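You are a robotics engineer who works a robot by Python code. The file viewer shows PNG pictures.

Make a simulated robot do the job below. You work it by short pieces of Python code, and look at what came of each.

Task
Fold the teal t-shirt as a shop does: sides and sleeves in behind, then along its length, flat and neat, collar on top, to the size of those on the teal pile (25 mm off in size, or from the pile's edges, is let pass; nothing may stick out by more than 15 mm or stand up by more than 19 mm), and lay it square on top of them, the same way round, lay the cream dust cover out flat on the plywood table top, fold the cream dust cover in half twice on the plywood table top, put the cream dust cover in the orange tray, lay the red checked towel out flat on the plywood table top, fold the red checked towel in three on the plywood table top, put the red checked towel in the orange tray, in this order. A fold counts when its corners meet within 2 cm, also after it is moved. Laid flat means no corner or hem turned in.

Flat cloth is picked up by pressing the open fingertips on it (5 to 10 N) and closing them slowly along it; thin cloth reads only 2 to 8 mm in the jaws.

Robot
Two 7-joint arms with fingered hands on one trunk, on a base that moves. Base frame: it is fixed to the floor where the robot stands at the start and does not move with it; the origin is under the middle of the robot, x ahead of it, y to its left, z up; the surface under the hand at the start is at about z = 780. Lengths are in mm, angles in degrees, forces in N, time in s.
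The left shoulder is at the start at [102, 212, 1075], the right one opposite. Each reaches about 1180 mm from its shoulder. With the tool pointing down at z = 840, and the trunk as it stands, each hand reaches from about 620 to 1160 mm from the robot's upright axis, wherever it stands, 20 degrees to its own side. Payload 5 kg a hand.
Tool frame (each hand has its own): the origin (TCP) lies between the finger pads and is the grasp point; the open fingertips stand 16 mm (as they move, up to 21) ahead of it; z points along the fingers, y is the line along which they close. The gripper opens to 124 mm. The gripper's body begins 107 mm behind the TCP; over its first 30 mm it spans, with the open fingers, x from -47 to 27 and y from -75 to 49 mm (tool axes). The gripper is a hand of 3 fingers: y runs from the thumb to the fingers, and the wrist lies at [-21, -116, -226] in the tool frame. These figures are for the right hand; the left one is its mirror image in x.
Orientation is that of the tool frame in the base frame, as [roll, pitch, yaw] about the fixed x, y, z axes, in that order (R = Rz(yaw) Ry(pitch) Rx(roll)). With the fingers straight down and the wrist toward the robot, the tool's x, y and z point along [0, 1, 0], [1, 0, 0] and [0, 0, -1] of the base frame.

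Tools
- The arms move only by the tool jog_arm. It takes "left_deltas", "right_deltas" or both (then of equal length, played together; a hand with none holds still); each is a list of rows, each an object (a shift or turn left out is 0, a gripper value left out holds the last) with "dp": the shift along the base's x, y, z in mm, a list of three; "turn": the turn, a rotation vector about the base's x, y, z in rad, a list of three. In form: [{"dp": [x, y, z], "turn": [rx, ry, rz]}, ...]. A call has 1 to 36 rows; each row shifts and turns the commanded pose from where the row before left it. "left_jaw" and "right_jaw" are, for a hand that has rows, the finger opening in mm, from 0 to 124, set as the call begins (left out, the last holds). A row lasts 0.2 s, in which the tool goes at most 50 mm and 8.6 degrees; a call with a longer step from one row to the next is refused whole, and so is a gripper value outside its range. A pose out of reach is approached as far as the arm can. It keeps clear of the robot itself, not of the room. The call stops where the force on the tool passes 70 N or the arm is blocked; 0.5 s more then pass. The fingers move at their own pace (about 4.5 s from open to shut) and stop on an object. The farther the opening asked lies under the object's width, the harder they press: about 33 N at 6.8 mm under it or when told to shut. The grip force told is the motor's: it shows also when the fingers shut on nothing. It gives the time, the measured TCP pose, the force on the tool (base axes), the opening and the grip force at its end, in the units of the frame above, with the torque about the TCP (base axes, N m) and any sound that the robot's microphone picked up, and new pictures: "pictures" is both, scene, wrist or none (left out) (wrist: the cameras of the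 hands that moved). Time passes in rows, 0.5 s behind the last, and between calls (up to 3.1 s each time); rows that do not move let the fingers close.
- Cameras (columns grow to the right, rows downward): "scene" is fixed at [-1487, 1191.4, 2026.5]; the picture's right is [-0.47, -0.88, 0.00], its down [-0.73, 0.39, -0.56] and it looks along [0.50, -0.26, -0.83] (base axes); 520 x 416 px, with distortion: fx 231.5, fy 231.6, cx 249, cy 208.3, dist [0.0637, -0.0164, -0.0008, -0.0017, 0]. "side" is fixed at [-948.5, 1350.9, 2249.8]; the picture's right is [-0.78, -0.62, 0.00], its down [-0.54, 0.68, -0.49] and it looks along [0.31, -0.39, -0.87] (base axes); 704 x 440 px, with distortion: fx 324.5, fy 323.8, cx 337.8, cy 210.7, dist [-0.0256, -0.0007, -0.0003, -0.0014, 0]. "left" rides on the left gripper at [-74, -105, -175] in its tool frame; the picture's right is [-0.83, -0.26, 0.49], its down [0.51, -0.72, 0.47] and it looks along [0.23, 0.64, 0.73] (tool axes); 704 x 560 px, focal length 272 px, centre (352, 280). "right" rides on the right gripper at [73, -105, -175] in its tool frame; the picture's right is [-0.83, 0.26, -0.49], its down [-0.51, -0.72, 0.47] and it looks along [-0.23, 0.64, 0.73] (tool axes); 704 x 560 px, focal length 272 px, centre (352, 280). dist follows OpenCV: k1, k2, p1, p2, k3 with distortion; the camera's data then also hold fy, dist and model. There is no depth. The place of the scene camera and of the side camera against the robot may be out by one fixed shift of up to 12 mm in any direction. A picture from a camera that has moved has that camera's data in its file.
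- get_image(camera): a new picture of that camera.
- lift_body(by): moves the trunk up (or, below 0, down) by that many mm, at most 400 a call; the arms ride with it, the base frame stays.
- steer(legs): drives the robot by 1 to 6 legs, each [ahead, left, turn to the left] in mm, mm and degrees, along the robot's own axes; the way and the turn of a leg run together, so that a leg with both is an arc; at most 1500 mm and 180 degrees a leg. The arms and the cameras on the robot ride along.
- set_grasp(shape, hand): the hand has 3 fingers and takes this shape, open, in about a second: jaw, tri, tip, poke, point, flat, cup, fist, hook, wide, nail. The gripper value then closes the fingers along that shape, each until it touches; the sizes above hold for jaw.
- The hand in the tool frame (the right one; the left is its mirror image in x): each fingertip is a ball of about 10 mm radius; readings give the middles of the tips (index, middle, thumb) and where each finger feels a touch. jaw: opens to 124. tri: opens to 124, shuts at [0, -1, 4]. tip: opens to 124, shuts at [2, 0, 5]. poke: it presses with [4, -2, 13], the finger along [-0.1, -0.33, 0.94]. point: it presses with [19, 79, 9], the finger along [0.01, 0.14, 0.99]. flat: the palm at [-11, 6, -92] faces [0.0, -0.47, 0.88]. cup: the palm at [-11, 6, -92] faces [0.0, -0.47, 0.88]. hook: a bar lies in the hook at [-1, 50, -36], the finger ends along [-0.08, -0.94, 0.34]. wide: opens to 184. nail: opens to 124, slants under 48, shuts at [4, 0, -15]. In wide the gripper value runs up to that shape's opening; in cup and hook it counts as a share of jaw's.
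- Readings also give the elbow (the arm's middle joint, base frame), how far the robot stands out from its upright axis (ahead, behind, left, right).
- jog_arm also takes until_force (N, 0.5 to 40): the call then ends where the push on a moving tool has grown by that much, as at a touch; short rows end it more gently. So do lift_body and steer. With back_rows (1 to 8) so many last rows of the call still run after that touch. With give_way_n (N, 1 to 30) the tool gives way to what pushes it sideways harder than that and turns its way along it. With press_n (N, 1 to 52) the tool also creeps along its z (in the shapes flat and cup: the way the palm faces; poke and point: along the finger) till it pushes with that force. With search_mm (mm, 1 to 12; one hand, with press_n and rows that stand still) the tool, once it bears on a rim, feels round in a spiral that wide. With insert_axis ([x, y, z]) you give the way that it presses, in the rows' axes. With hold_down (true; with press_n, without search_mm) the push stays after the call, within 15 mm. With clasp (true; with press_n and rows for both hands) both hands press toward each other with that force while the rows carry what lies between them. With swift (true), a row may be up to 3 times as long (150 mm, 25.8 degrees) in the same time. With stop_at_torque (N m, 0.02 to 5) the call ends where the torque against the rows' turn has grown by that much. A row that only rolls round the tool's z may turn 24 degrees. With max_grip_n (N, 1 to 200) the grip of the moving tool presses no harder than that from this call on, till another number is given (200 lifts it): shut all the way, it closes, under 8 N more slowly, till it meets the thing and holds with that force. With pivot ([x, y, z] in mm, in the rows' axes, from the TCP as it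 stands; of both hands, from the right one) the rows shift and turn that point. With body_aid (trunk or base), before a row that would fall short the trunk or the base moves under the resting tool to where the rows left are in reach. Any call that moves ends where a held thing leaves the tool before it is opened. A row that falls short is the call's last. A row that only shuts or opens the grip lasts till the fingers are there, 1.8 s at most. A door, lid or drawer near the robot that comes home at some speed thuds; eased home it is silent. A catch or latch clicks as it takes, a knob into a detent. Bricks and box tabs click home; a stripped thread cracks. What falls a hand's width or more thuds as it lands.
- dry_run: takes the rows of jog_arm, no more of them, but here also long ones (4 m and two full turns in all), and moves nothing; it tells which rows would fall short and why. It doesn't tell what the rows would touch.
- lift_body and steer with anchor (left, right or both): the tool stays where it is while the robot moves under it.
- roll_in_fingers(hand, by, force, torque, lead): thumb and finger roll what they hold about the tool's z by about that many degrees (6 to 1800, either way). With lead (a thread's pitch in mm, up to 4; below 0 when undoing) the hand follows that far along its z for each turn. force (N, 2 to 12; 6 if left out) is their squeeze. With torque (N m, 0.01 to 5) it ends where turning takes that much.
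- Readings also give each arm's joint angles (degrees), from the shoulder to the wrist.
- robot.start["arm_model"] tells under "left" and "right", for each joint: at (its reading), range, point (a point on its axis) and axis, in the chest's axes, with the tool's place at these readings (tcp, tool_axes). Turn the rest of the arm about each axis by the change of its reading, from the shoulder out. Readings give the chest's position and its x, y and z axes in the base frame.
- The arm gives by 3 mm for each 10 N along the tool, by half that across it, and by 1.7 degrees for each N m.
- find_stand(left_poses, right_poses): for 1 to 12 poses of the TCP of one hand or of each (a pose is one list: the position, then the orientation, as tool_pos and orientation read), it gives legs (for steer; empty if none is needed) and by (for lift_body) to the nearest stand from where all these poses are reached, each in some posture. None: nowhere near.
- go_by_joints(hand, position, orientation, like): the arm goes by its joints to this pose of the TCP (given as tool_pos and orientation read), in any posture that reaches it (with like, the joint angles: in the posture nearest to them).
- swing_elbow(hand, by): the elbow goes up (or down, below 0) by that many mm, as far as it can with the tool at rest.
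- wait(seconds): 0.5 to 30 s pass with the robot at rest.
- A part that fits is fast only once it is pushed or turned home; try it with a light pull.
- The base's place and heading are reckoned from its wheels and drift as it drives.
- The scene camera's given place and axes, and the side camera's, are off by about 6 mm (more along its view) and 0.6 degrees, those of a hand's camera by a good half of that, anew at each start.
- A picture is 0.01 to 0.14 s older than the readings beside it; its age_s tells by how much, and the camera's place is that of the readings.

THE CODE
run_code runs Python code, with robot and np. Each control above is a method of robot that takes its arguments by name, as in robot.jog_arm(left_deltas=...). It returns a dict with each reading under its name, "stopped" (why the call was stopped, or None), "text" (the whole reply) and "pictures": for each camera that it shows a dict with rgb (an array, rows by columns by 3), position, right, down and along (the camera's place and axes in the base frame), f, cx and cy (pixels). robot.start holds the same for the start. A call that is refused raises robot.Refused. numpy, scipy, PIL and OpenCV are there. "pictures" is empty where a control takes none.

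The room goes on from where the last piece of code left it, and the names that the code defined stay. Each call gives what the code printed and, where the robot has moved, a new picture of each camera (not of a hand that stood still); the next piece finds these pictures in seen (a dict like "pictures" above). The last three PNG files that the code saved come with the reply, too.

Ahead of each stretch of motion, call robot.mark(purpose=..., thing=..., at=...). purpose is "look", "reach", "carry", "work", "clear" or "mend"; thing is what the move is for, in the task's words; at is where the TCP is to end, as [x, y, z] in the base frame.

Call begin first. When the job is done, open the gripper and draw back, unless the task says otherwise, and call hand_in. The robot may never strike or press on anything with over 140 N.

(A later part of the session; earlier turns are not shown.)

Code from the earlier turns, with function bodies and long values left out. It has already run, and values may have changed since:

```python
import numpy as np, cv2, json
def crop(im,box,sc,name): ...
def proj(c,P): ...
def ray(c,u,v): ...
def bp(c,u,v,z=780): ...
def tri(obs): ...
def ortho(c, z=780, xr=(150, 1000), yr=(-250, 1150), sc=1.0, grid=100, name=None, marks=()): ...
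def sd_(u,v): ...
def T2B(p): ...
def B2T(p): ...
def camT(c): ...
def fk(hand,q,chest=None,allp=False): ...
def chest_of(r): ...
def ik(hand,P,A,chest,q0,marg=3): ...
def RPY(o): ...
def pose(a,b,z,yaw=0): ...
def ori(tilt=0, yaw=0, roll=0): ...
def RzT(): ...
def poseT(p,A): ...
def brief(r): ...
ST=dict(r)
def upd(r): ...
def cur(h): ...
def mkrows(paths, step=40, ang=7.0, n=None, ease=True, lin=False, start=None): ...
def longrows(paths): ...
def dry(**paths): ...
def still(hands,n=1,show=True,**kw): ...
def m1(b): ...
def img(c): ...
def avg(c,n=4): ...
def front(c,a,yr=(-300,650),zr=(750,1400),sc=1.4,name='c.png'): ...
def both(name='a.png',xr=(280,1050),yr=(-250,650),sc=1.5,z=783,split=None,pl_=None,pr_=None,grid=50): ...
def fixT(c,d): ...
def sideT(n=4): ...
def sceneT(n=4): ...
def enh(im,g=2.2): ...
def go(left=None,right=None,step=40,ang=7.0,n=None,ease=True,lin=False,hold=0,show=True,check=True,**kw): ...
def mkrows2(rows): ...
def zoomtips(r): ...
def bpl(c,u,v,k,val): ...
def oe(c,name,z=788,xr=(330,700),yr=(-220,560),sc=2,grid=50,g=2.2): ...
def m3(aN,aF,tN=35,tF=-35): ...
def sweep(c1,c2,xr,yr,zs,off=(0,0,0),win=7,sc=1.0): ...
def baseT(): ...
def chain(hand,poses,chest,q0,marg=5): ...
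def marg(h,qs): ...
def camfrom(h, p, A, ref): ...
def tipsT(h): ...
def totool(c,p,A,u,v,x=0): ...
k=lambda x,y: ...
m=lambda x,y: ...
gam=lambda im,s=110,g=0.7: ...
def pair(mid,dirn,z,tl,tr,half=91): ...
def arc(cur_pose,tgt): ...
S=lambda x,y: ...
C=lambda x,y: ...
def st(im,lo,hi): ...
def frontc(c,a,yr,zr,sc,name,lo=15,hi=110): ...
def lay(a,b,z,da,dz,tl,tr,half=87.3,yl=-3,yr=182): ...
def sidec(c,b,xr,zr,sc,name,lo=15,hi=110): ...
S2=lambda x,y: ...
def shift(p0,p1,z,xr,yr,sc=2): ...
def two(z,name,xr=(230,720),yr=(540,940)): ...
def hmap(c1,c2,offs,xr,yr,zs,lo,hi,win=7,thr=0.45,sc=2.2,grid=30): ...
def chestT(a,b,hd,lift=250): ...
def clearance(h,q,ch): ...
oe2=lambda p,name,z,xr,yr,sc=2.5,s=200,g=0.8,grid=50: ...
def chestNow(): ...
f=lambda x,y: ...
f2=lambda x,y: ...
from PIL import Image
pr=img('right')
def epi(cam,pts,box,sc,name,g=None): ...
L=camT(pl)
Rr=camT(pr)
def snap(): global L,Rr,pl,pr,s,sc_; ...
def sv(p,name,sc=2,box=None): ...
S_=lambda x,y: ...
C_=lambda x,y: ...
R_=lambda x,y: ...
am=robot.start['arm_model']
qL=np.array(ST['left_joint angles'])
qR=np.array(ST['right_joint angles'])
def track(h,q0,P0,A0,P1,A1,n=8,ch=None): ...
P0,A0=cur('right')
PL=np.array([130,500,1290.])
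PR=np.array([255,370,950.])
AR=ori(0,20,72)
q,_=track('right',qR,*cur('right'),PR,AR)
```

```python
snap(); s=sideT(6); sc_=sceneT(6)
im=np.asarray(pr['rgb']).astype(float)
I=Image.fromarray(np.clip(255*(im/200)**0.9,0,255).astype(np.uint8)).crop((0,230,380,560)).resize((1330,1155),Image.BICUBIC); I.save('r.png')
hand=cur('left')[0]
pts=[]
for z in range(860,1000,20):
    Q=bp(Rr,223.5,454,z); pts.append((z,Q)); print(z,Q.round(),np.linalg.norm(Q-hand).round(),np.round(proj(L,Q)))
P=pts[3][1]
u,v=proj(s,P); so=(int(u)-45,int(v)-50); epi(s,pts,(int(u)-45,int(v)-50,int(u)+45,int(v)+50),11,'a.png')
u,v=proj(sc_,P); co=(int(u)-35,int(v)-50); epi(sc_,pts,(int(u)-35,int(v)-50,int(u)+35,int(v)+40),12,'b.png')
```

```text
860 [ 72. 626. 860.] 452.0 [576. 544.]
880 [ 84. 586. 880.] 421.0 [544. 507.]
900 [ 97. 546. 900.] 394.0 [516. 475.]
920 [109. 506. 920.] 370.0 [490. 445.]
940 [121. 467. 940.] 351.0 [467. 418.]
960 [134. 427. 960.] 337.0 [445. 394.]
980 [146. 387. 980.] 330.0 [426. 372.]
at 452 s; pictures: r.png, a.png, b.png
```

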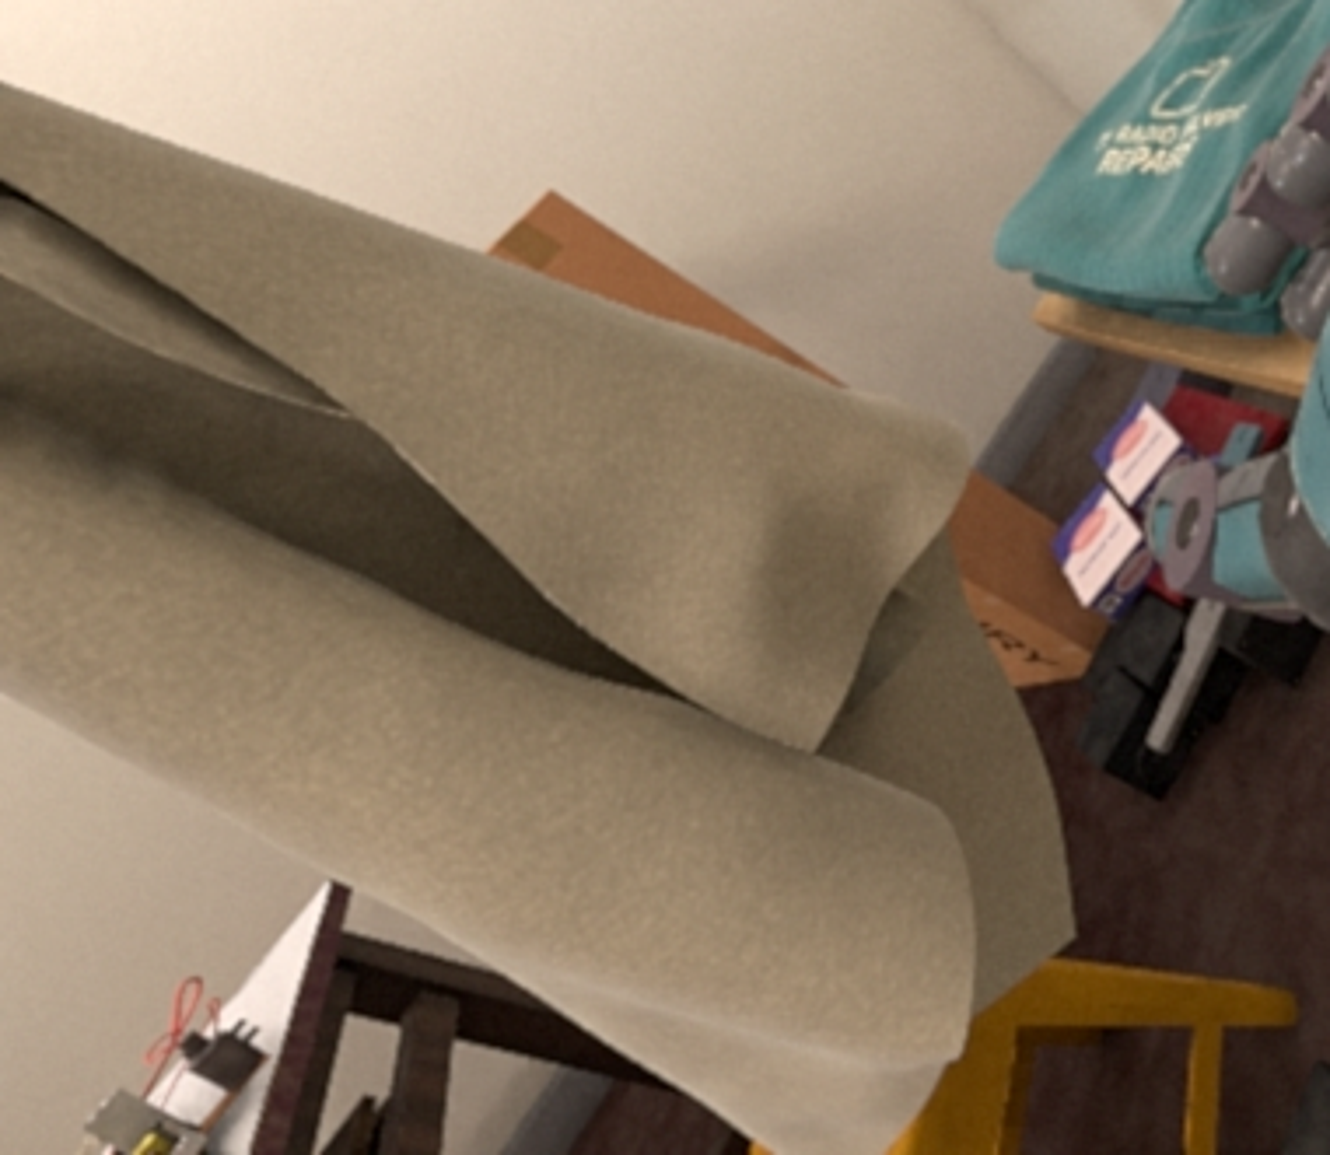

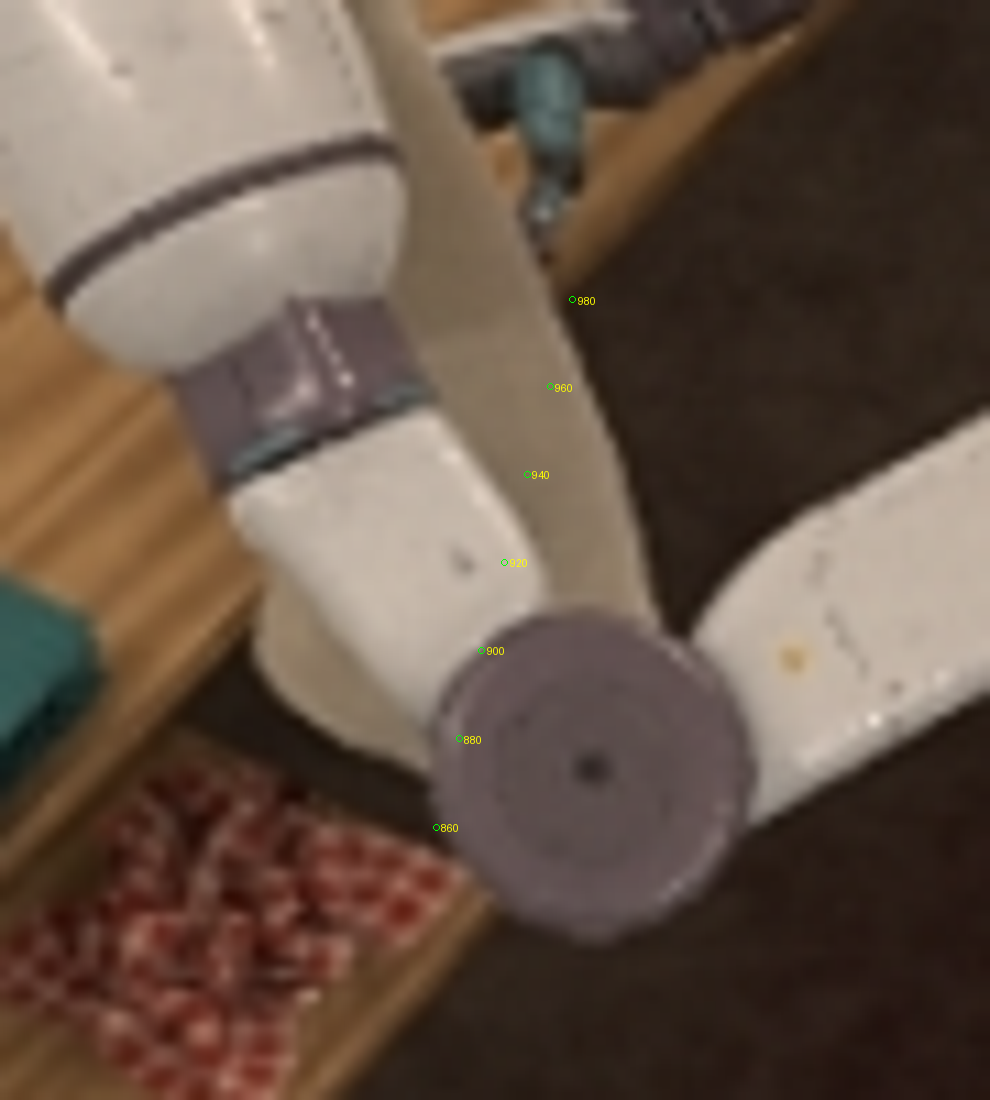

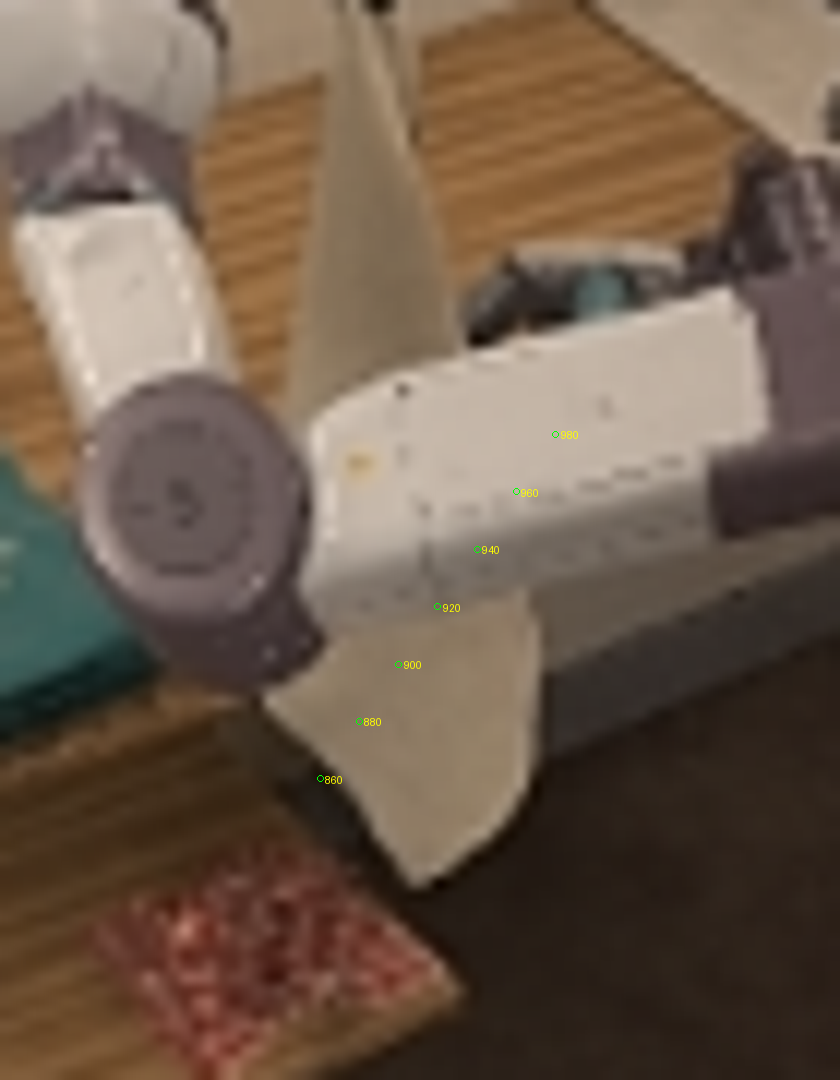

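```python
qL=np.array(ST['left_joint angles']); qR=np.array(ST['right_joint angles'])
P0,A0=cur('left')
for P in ([130,500,1400],[130,500,1500],[180,420,1450],[200,350,1500],[100,400,1450]):
  for yw,tl in ((-90,10),(-90,25)):
    print(P,yw,tl,track('left',qL,P0,A0,np.array(P,float),ori(tl,yw,0)))
P0,A0=cur('right')
for z in (910,1020,1120):
 for yw in (75,95,115):
  for tl in (115,135):
    q,w=track('right',qR,P0,A0,np.array([110,520,z*1.0]),ori(tl,yw,0),n=14)
    print('R',z,yw,tl,q,w,clearance('right',q,chestNow()))
```

```text
[130, 500, 1400] -90 10 (array([  97.,   35.,  -41.,   95.,  125., -103.,  -40.]), np.float64(0.0))
[130, 500, 1400] -90 25 (array([ 90.,  36., -36.,  94., 132., -96., -42.]), np.float64(0.0))
[130, 500, 1500] -90 10 (array([ 107.,   31.,  -41.,   86.,  129., -107.,  -37.]), np.float64(0.0))
[130, 500, 1500] -90 25 (array([100.,  32., -36.,  87., 135., -99., -37.]), np.float64(0.0))
[180, 420, 1450] -90 10 (array([ 104.,   25.,  -44.,   88.,  123., -100.,  -36.]), np.float64(0.0))
[180, 420, 1450] -90 25 (array([ 97.,  26., -39.,  89., 128., -93., -38.]), np.float64(0.0))
[200, 350, 1500] -90 10 (array([110.,  17., -46.,  83., 122., -99., -33.]), np.float64(0.0))
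[200, 350, 1500] -90 25 (array([103.,  19., -41.,  86., 127., -90., -34.]), np.float64(0.0))
[100, 400, 1450] -90 10 (array([102.,  30., -42., 101., 127., -97., -28.]), np.float64(0.0))
[100, 400, 1450] -90 25 (array([ 95.,  32., -37., 102., 132., -88., -31.]), np.float64(0.0))
R 910 75 115 [ 18.  -9. -14.  70. -24.  82.  32.] 0.0 (209, array([-215.,   87.,  865.]))
R 910 75 135 [ 29. -15. -10.  48. -18. 109.  29.] 0.0 (197, array([-156.,  166.,  894.]))
R 910 95 115 [ 26.  -1. -24.  64. -17.  87.  44.] 0.0 (162, array([-131.,   60.,  870.]))
R 910 95 135 [ 34. -11. -18.  42. -11. 111.  44.] 0.0 (172, array([-109.,  158.,  900.]))
R 910 115 115 [ 36.   3. -35.  54. -11.  95.  56.] 0.0 (115, array([-50.,  68., 895.]))
R 910 115 135 [ 39.  -7. -33.  39.  -0. 112.  57.] 9.8 (159, array([-66., 151., 911.]))
R 1020 75 115 [ 14. -10. -14.  88. -27.  69.  38.] 0.0 (220, array([-248.,   81.,  865.]))
R 1020 75 135 [ 22. -17. -10.  71. -20.  93.  35.] 0.0 (196, array([-213.,  157.,  885.]))
R 1020 95 115 [ 23.   0. -23.  83. -18.  72.  50.] 0.0 (164, array([-149.,   42.,  864.]))
R 1020 95 135 [ 27. -11. -18.  68. -13.  93.  48.] 0.0 (167, array([-158.,  135.,  882.]))
R 1020 115 115 [ 33.   6. -33.  75. -11.  80.  61.] 0.0 (115, array([-60.,  34., 886.]))
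R 1020 115 135 [ 33.  -6. -26.  63.  -5.  96.  62.] 0.0 (137, array([-100.,  122.,  891.]))
R 1120 75 115 [ 14. -11. -15. 101. -30.  57.  44.] 0.0 (255, array([-252.,   89.,  867.]))
R 1120 75 135 [ 20. -19. -11.  86. -23.  81.  39.] 0.0 (217, array([-234.,  165.,  888.]))
R 1120 95 115 [ 23.   0. -23.  96. -20.  60.  55.] 0.0 (216, array([-149.,   42.,  864.]))
R 1120 95 135 [ 25. -12. -18.  83. -15.  80.  52.] 0.0 (198, array([-176.,  135.,  880.]))
R 1120 115 115 [ 33.   7. -31.  88. -11.  68.  65.] 0.0 (177, array([-55.,  26., 887.]))
R 1120 115 135 [ 31.  -6. -25.  78.  -6.  83.  65.] 0.0 (171, array([-114.,  115.,  885.]))
at 452 s; pictures: none, as the robot has not moved
```

```python
R1=Rr; H1=cur('left')[0].copy(); pr1=pr
PL=np.array([130,500,1460.]); PR=np.array([165,440,985.]); AR=ori(125,110,0)
q,w=track('right',qR,*cur('right'),PR,AR,n=14); print(q,w,clearance('right',q,chestNow()))
from scipy.spatial.transform import Rotation as Ro, Slerp
sl=Slerp([0,1],Ro.from_matrix([cur('right')[1],AR]))
mid=(np.array([215,385,975.]),sl(0.65).as_matrix())
robot.mark(purpose='reach',thing='cream dust cover, second corner',at=[float(x) for x in T2B(PR)])
r=go(left=[(PL,ori(10,-90,0))],right=[mid,(PR,AR)],step=25,ang=6,hold=4,right_jaw=56)
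snap(); sv(pr,'r.png')
```

```text
[ 31.   5. -25.  67.  -6.  93.  62.] 0.0 (80, array([-74.,  32., 881.]))
Traceback (most recent call last):
  File "code134", line 9, in <module>
    r=go(left=[(PL,ori(10,-90,0))],right=[mid,(PR,AR)],step=25,ang=6,hold=4,right_jaw=56)
  File "code18", line 5, in go
    rows=mkrows(paths,step,ang,n,ease,lin)
  File "code7", line 23, in mkrows
    P=np.stack([np.interp(u,T,Ps[:,k]) for k in range(3)],1) if (lin or m==2) else PchipInterpolator(T,Ps)(u)
                ~~~~~~~~~^^^^^^^^^^^^^
ValueError: fp and xp are not of the same length.
at 452 s; pictures: none, as the robot has not moved
```

```python
midL=(np.array([130,500,1410.]),ori(10,-90,0))
r=go(left=[midL,(PL,ori(10,-90,0))],right=[mid,(PR,AR)],step=25,ang=6,hold=4,right_jaw=56)
snap(); sv(pr,'r.png')
```

```text
stopped: None | t 456.3
left T [ 129.5  500.4 1460.5] ori [170.1, 0.1, 6.2] F [-0.2, 0.9, -0.1] open 0.0 grip 32.5 q [103.2, 32.6, -40.9, 89.8, 127.5, -105.4, -38.0] elb [-130.  767. 1340.]
right T [164.7 440.5 985. ] ori [55.0, -0.2, -153.4] F [4.1, 7.4, -0.7] open 54.9 grip 0.0 q [31.9, 6.8, -28.2, 67.1, -2.3, 92.7, 59.8] elb [-63.  23. 885.]
at 456 s; pictures: scene, right, left, side, r.png
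```

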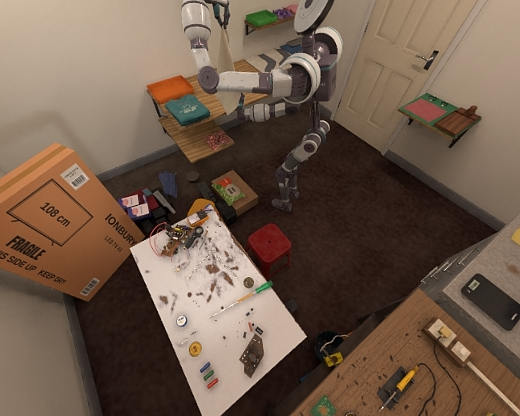

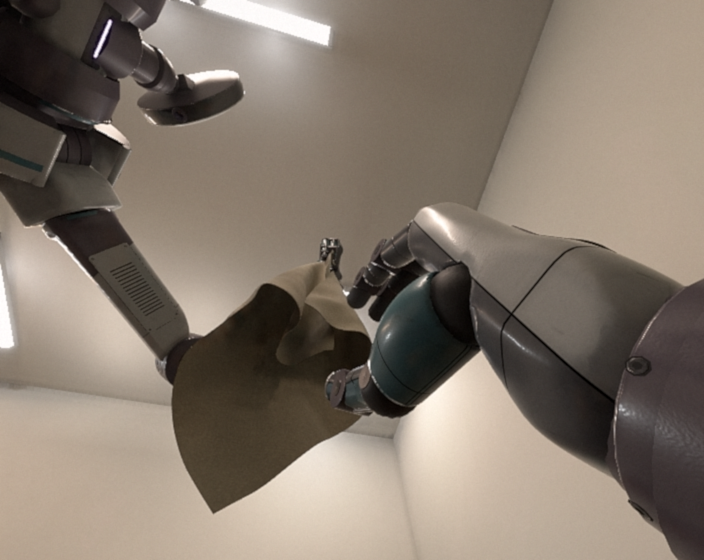

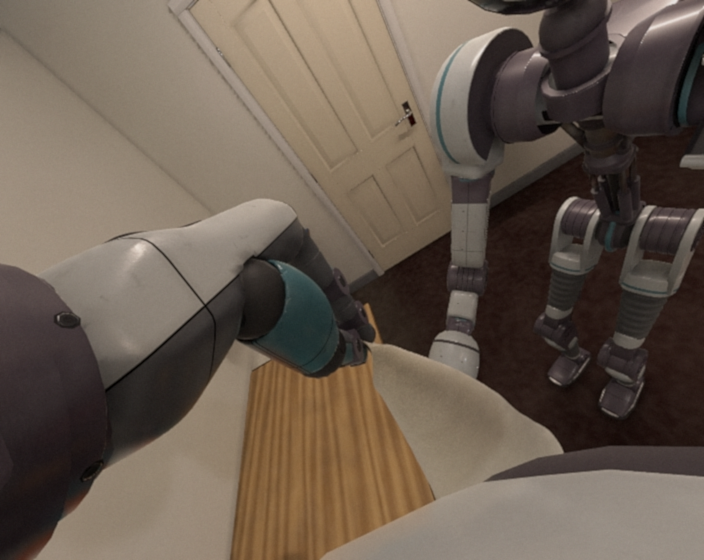

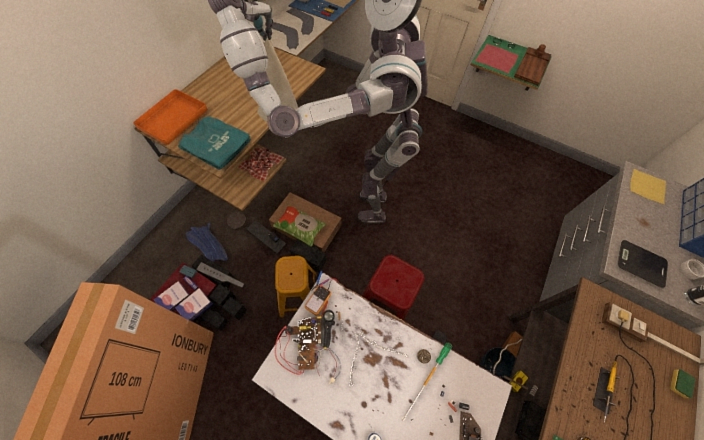

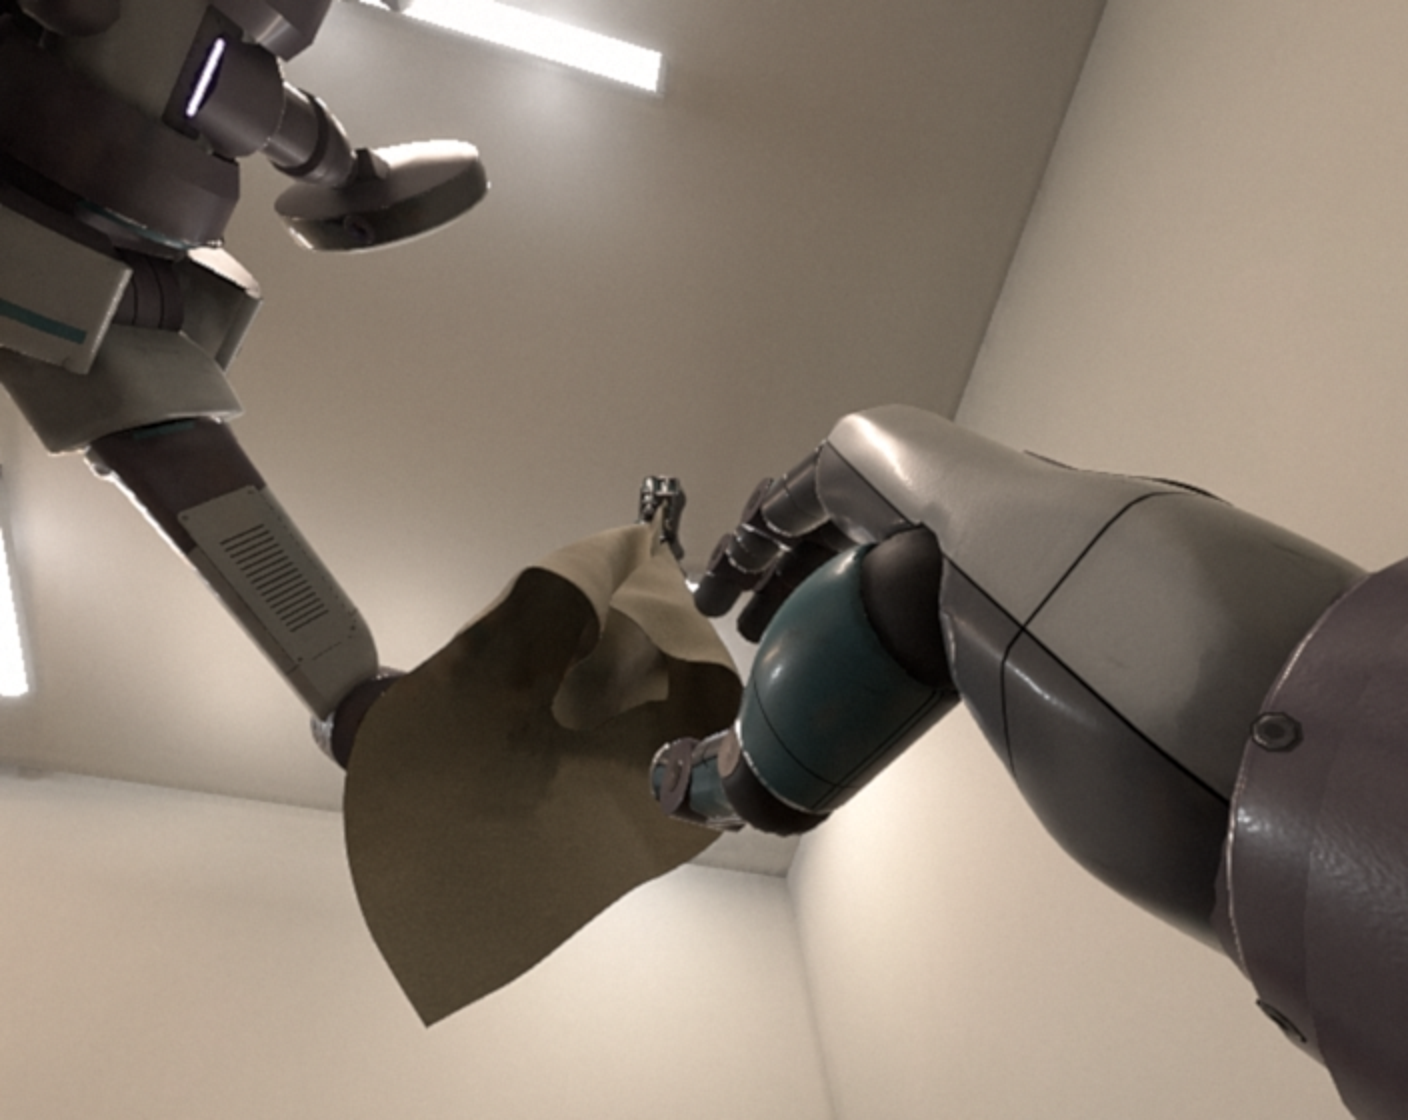

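```python
snap()
a=np.mean([np.asarray(img('right')['rgb']).astype(float) for _ in range(3)],0)
I=Image.fromarray(np.clip(255*(a/170)**0.7,0,255).astype(np.uint8)).crop((240,240,400,400)).resize((1120,1120),Image.BICUBIC); I.save('r.png')
R1s=dict(R1); R1s['position']=R1['position']+cur('left')[0]-H1
print(tri([(R1s,232.4,444.4),(Rr,305.5,303)]))
print('C2',tri([(R1s,1075/3.5-.5,230+935/3.5-.5),(Rr,213,512)]))
print('C3',tri([(R1s,900/3.5-.5,230+590/3.5-.5),(Rr,333,349)]))
```

```text
(array([ 123.10839916,  475.3373755 , 1105.04769422]), [array([-2.5,  4. ]), array([2.6, 1.2])])
C2 (array([ 86.76817938, 551.43340681, 924.82607328]), [array([ 1. , -2.3]), array([-4. , -1.5])])
C3 (array([ 163.9908561 ,  520.80724965, 1088.61350739]), [array([-0.3,  0.3]), array([0.3, 0.1])])
at 456 s; pictures: r.png
```

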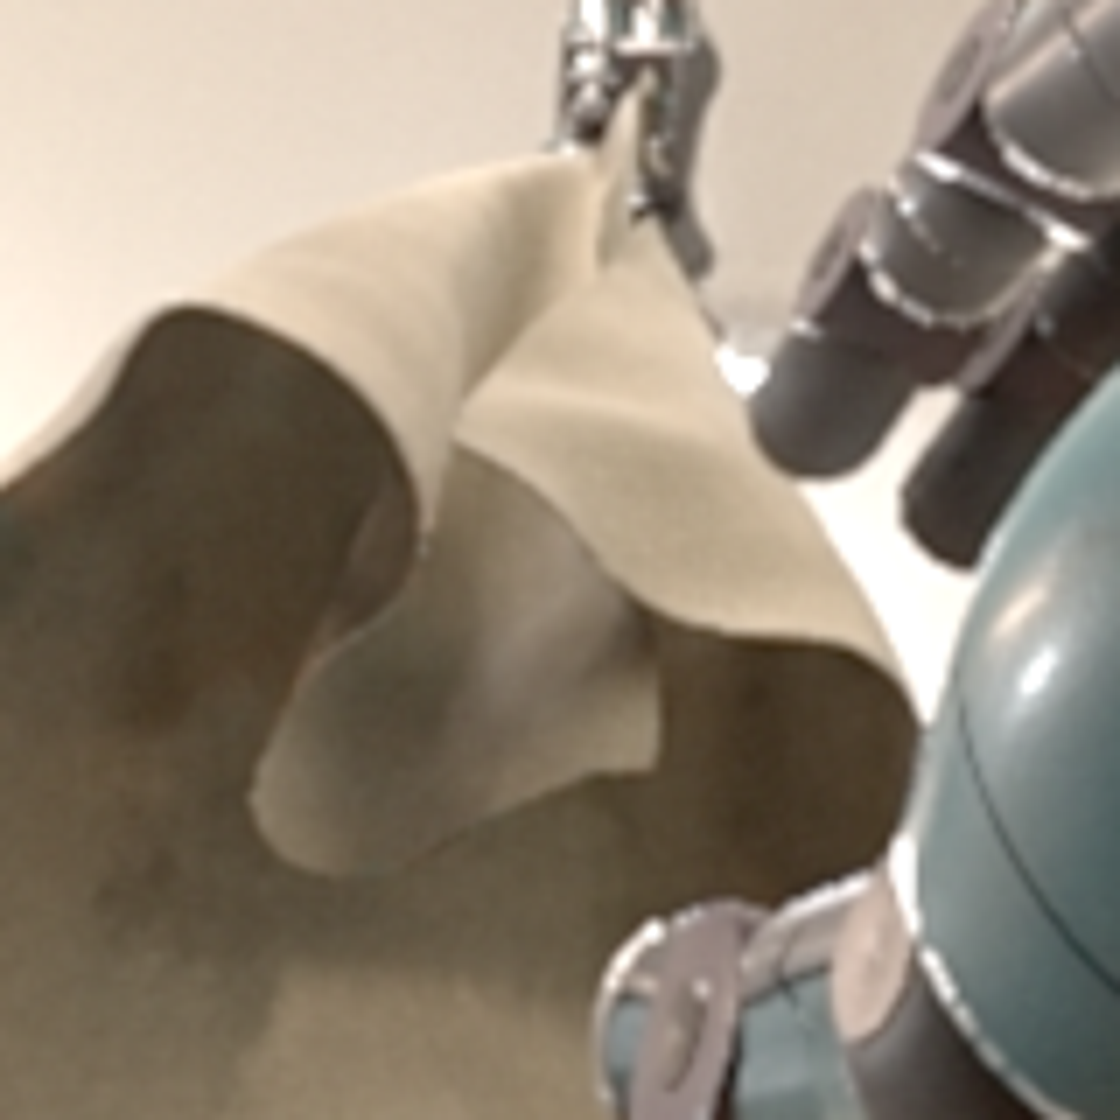

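```python
hand=cur('left')[0]
def onsph(c,u,v,r):
    d=ray(c,u,v); o=c['position']-hand; b=d@o; t=-b-np.sqrt(b*b-(o@o-r*r)); return c['position']+t*d
prev=None; sacc=0
for x,y in [(455,438),(545,500),(610,575),(680,617),(770,635),(850,648),(905,690)]:
    u,v=240+x/7-.5,240+y/7-.5
    Q=onsph(Rr,u,v,np.hypot(362,sacc))
    if prev is not None:
        sacc+=np.linalg.norm(Q-prev); Q=onsph(Rr,u,v,np.hypot(362,sacc))
    prev=Q; print(Q.round(),round(sacc), (np.array(proj(R1s,Q))+.5-[0,230])*3.5)
print('C3 flap')
prev=None; sacc=0
for x,y in [(657,768),(580,778),(470,835),(350,875),(255,800),(310,665),(400,590),(415,500),(350,380),(190,305)]:
    u,v=240+x/7-.5,240+y/7-.5
    Q=onsph(Rr,u,v,np.hypot(374,sacc))
    if prev is not None:
        sacc+=np.linalg.norm(Q-prev); Q=onsph(Rr,u,v,np.hypot(374,sacc))
    prev=Q; print(Q.round(),round(sacc), (np.array(proj(R1s,Q))+.5-[0,230])*3.5)
print(tipsT('right'), [np.round(proj(Rr,t)) for t in tipsT('right')])
```

```text
[ 118.  471. 1100.] 0 [814.73497161 798.86529537]
[ 135.  479. 1099.] 19 [852.47159392 722.39803222]
[ 149.  490. 1097.] 37 [876.40002944 660.59823072]
[ 163.  495. 1096.] 52 [902.68493835 611.62828877]
[ 179.  495. 1095.] 69 [938.09838211 563.15887227]
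[ 193.  494. 1094.] 84 [969.1923638  522.79771277]
[ 204.  500. 1093.] 99 [987.56978907 488.68162704]
C3 flap
[ 164.  521. 1089.] 0 [898.92466803 590.5927662 ]
[ 151.  525. 1088.] 14 [872.72470519 625.52906339]
[ 135.  539. 1087.] 36 [830.22905085 659.62622528]
[ 116.  550. 1085.] 60 [788.1854509  704.54321626]
[  98.  535. 1081.] 82 [773.52310853 786.61236677]
[ 103.  502. 1071.] 110 [836.13492163 831.81907119]
[ 115.  482. 1065.] 130 [898.94321204 831.24017648]
[ 115.  465. 1061.] 145 [930.05968613 870.40682644]
[ 103.  446. 1056.] 166 [942.40162042 969.05601335]
[  81.  436. 1048.] 191 [ 923.5622668  1103.82750039]
[[ 163.2  420.6 1019. ]
 [ 185.3  429.6 1017.6]
 [ 156.1  465.1  955.6]] [array([357., 296.]), array([379., 311.]), array([340., 386.])]
at 456 s; pictures: none, as the robot has not moved
```

```python
AR=ori(148,119,0); PR=np.array([142,485,1066.])
print(track('right',np.array(ST['right_joint angles']),*cur('right'),np.array([141,486,1123.]),AR))
R2=Rr
robot.mark(purpose='reach',thing='cream dust cover, second corner',at=[float(x) for x in T2B(np.array([141,486,1123.]))])
sl=Slerp([0,1],Ro.from_matrix([cur('right')[1],AR]))
r=go(right=[(np.array([148,476,1020.]),sl(0.8).as_matrix()),(PR,AR)],step=15,ang=5,hold=1,right_jaw=46)
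snap()
a=np.mean([np.asarray(img('right')['rgb']).astype(float) for _ in range(3)],0)
I=Image.fromarray(np.clip(255*(a/170)**0.7,0,255).astype(np.uint8)).crop((240,240,420,420)).resize((1080,1080),Image.BICUBIC); I.save('r.png')
```

```text
(array([ 34.,  -5., -28.,  74.,   8.,  90.,  65.]), np.float64(0.0))
stopped: None | t 458.8
left T [ 129.6  500.3 1460.4] ori [170.1, 0.1, 6.2] F [-0.1, 0.5, 0.2] open 0.0 grip 32.8 q [103.3, 32.6, -40.9, 89.8, 127.5, -105.4, -37.9] elb [-130.  767. 1340.]
right T [ 142.1  484.7 1065.9] ori [32.2, 0.2, -144.8] F [5.1, 7.3, -1.3] open 43.8 grip 0.1 q [37.1, -2.1, -35.4, 65.1, 14.4, 99.0, 61.2] elb [-62. 109. 899.]
at 459 s; pictures: scene, right, side, r.png
```

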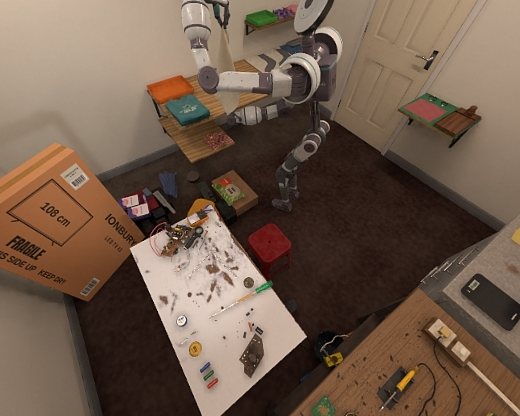

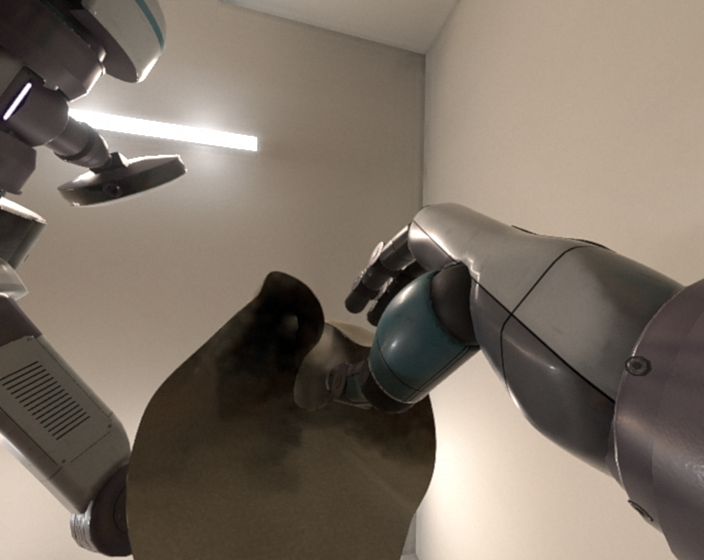

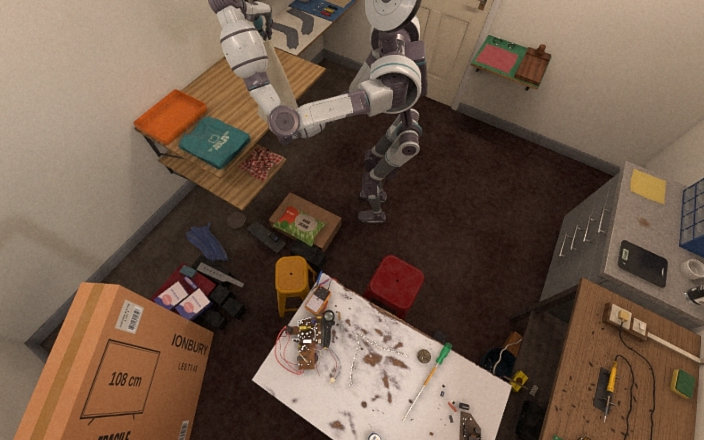

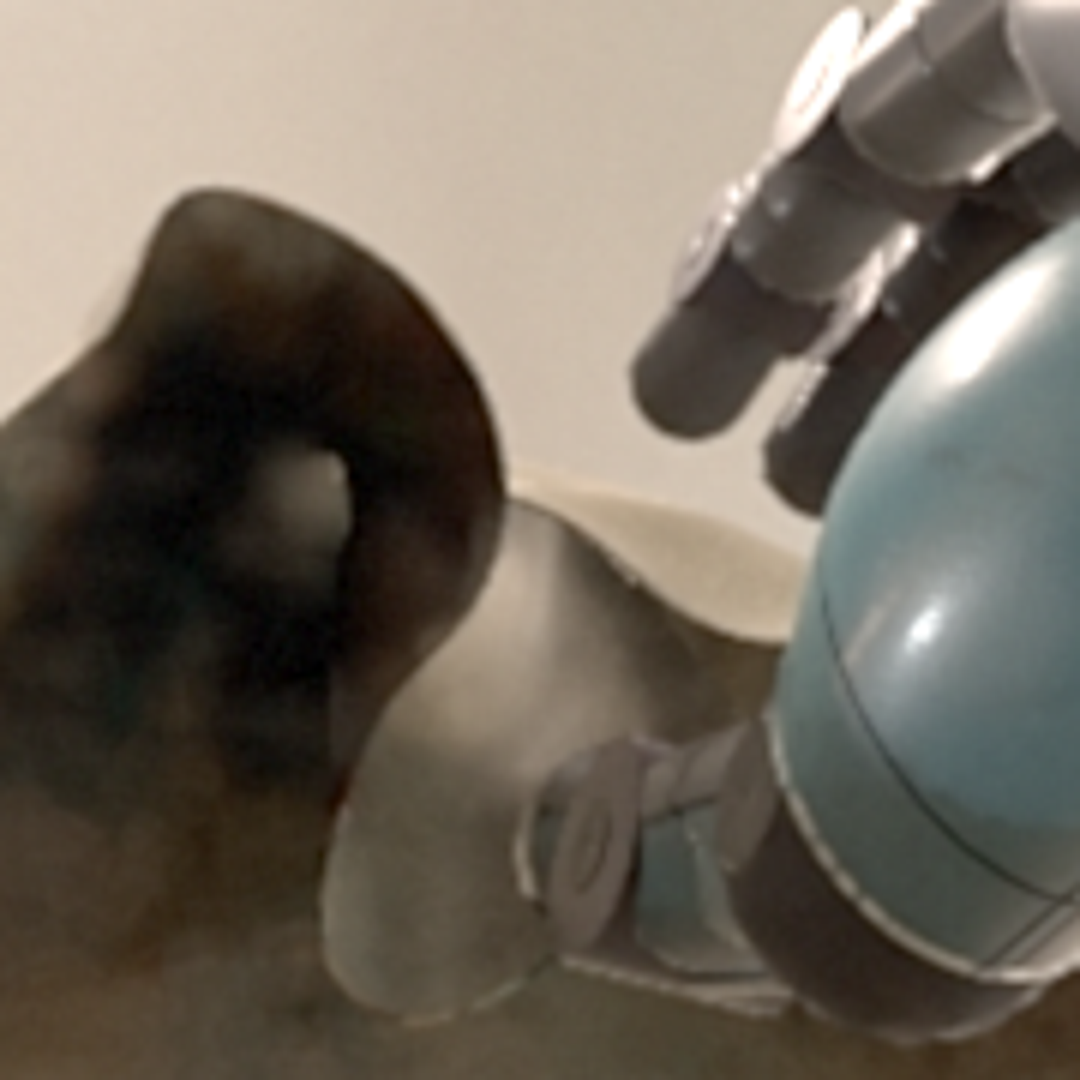

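```python
for Q in [(122,475,1102),(137,483,1101),(150,492,1100),(164,497,1098)]:
    print(Q,(np.array(proj(Rr,np.array(Q,float)))+.5-240)*6)
print(tri([(R1s,232.4,444.4),(R2,304.5,302.1),(Rr,323.2,322.3)]))
for x,y in [(505,497),(570,520),(630,580),(700,625),(770,642)]:
    print(bp(Rr,240+x/6-.5,240+y/6-.5,1101).round())
print(tipsT('right'), [(np.array(proj(Rr,t))+.5-240)*6 for t in tipsT('right')])
```

```text
(122, 475, 1102) [502.56522684 473.75358454]
(137, 483, 1101) [601.47976123 526.91310219]
(150, 492, 1100) [685.23817923 585.81567396]
(164, 497, 1098) [776.29514149 618.42404191]
(array([ 122.32941908,  476.68238915, 1104.957327  ]), [array([-3.3,  4.2]), array([2.8, 3. ]), array([-0.2, -2.4])])
[ 122.  478. 1101.]
[ 132.  482. 1101.]
[ 142.  491. 1101.]
[ 153.  498. 1101.]
[ 164.  501. 1101.]
[[ 146.1  458.1 1087.9]
 [ 168.4  470.1 1087.2]
 [ 127.8  511.8 1051.1]] [array([687.9105703 , 366.10281596]), array([832.75665347, 448.97154884]), array([617.1554482 , 836.02261924])]
at 459 s; pictures: none, as the robot has not moved
```

```python
r=go(right=[(np.array([140,489,1124.]),AR)],step=15)
r=still(['right'],9,right_jaw=0)
snap()
a=np.mean([np.asarray(img('right')['rgb']).astype(float) for _ in range(3)],0)
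I=Image.fromarray(np.clip(255*(a/170)**0.7,0,255).astype(np.uint8)).crop((240,240,420,420)).resize((1080,1080),Image.BICUBIC); I.save('r.png')
```

```text
stopped: None | t 460.4
left T [ 129.5  500.4 1460.4] ori [170.1, 0.1, 6.2] F [-0.4, 0.6, 0.1] open 0.0 grip 33.0 q [103.3, 32.6, -40.9, 89.8, 127.5, -105.4, -37.9] elb [-130.  767. 1340.]
right T [ 139.6  489.2 1123.7] ori [31.8, -0.1, -144.7] F [4.9, 7.4, -1.2] open 43.8 grip 0.0 q [36.6, -1.6, -35.1, 73.6, 14.8, 91.3, 59.6] elb [-63. 104. 897.]
stopped: None | t 464.3
left T [ 129.5  500.4 1460.4] ori [170.1, 0.1, 6.2] F [-0.2, 0.6, 0.3] open 0.0 grip 32.9 q [103.3, 32.6, -40.9, 89.8, 127.5, -105.4, -37.9] elb [-130.  767. 1340.]
right T [ 139.6  489.  1123.4] ori [31.8, -0.1, -144.7] F [5.1, 7.2, -1.2] open 0.0 grip 33.0 q [36.6, -1.6, -35.1, 73.6, 14.8, 91.3, 59.6] elb [-63. 104. 897.]
at 466 s; pictures: scene, right, side, r.png
```

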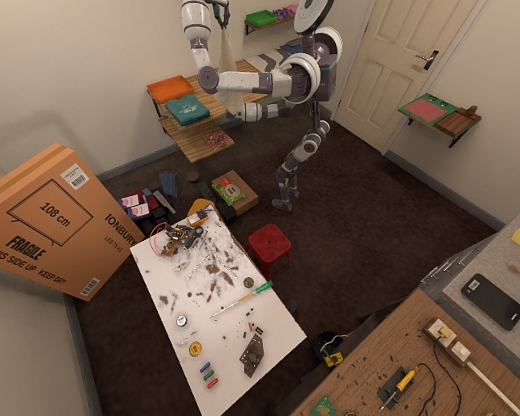

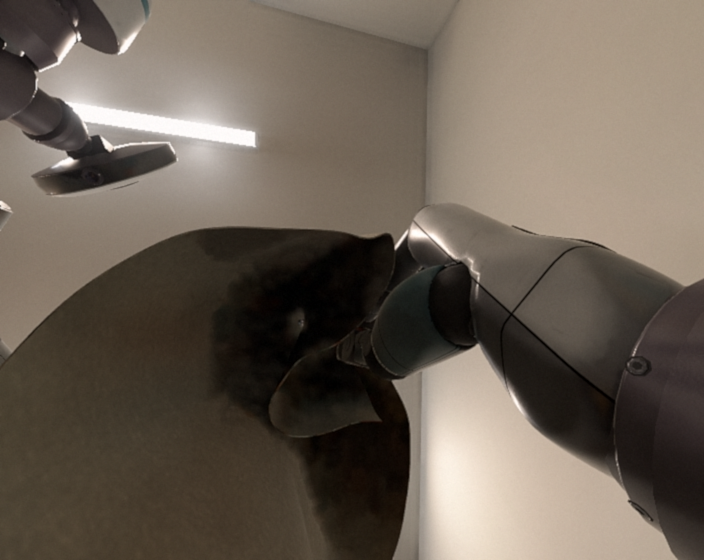

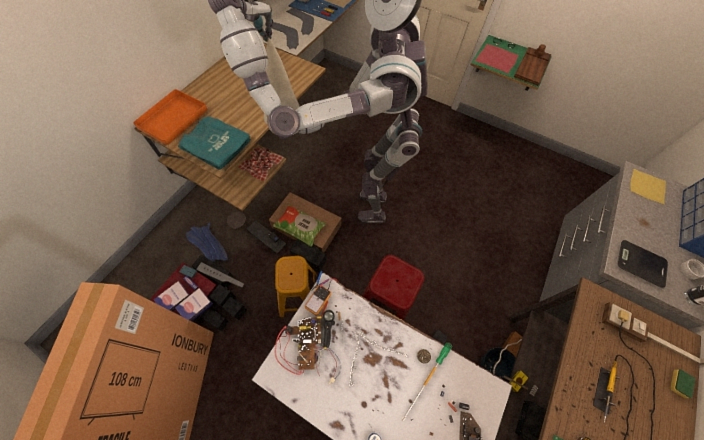

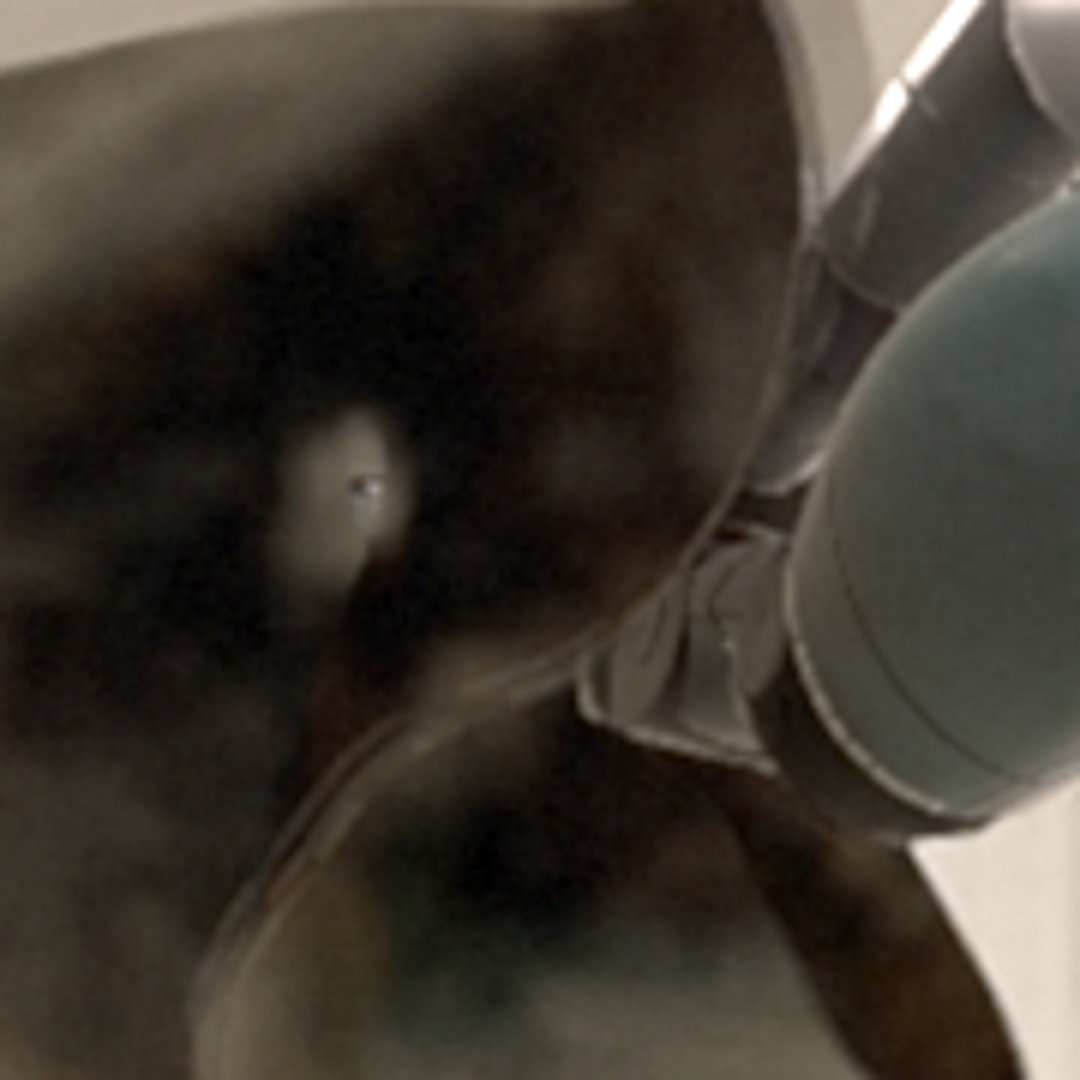

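```python
a0,b0,hd=baseT()
def rel(f,l,z):
    a0,b0,hd=baseT(); c,s_=np.cos(np.radians(hd)),np.sin(np.radians(hd))
    return np.array([a0+f*c-l*s_,b0+f*s_+l*c,z])
PL=rel(640,255,1260); PR=rel(640,-70,1260); AL=ori(40,hd+30,0); AR=ori(50,hd+60,0)
print(PL,PR)
def midp(h,P1,A1,t,tr=None,dp=(0,0,0)):
    P0,A0=cur(h); sl=Slerp([0,1],Ro.from_matrix([A0,A1]))
    return (P0+(P1-P0)*t+np.array(dp,float),sl(t if tr is None else tr).as_matrix())
mL=midp('left',PL,AL,0.4,0.4); mR=(np.array([215,425,1165.]),ori(115,112,0))
print(np.linalg.norm(mL[0]-mR[0]))
print(track('left',np.array(ST['left_joint angles']),*cur('left'),PL,AL),track('right',np.array(ST['right_joint angles']),*cur('right'),PR,AR))
robot.mark(purpose='work',thing='cream dust cover',at=[float(x) for x in T2B(PR)])
r=go(left=[mL,(PL,AL)],right=[mR,(PR,AR)],step=20,ang=6,hold=2)
snap()
```

```text
[ 118.15521248  666.31692635 1260.        ] [ 257.55913084  372.73295616 1260.        ]
273.0120032882777
(array([ 114.,   56.,  -94.,  139.,   19., -112.,   98.]), np.float64(7.8)) (array([108.,  68., -95., 123.,  -4.,   4.,  92.]), np.float64(0.0))
stopped: None | t 473.2
left T [ 117.7  666.7 1258.8] ori [140.1, 0.1, 151.6] F [0.5, 0.5, 0.3] open 0.0 grip 33.0 q [92.9, 54.6, -71.5, 139.4, 10.2, -114.9, 84.2] elb [-293.  837. 1275.]
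right T [ 258.4  373.1 1260.7] ori [130.0, -0.1, -178.3] F [0.6, 3.9, -0.4] open 0.0 grip 33.6 q [104.0, 67.8, -89.6, 123.3, -25.5, 5.0, 113.6] elb [ 154. -306. 1326.]
at 474 s; pictures: scene, right, left, side
```

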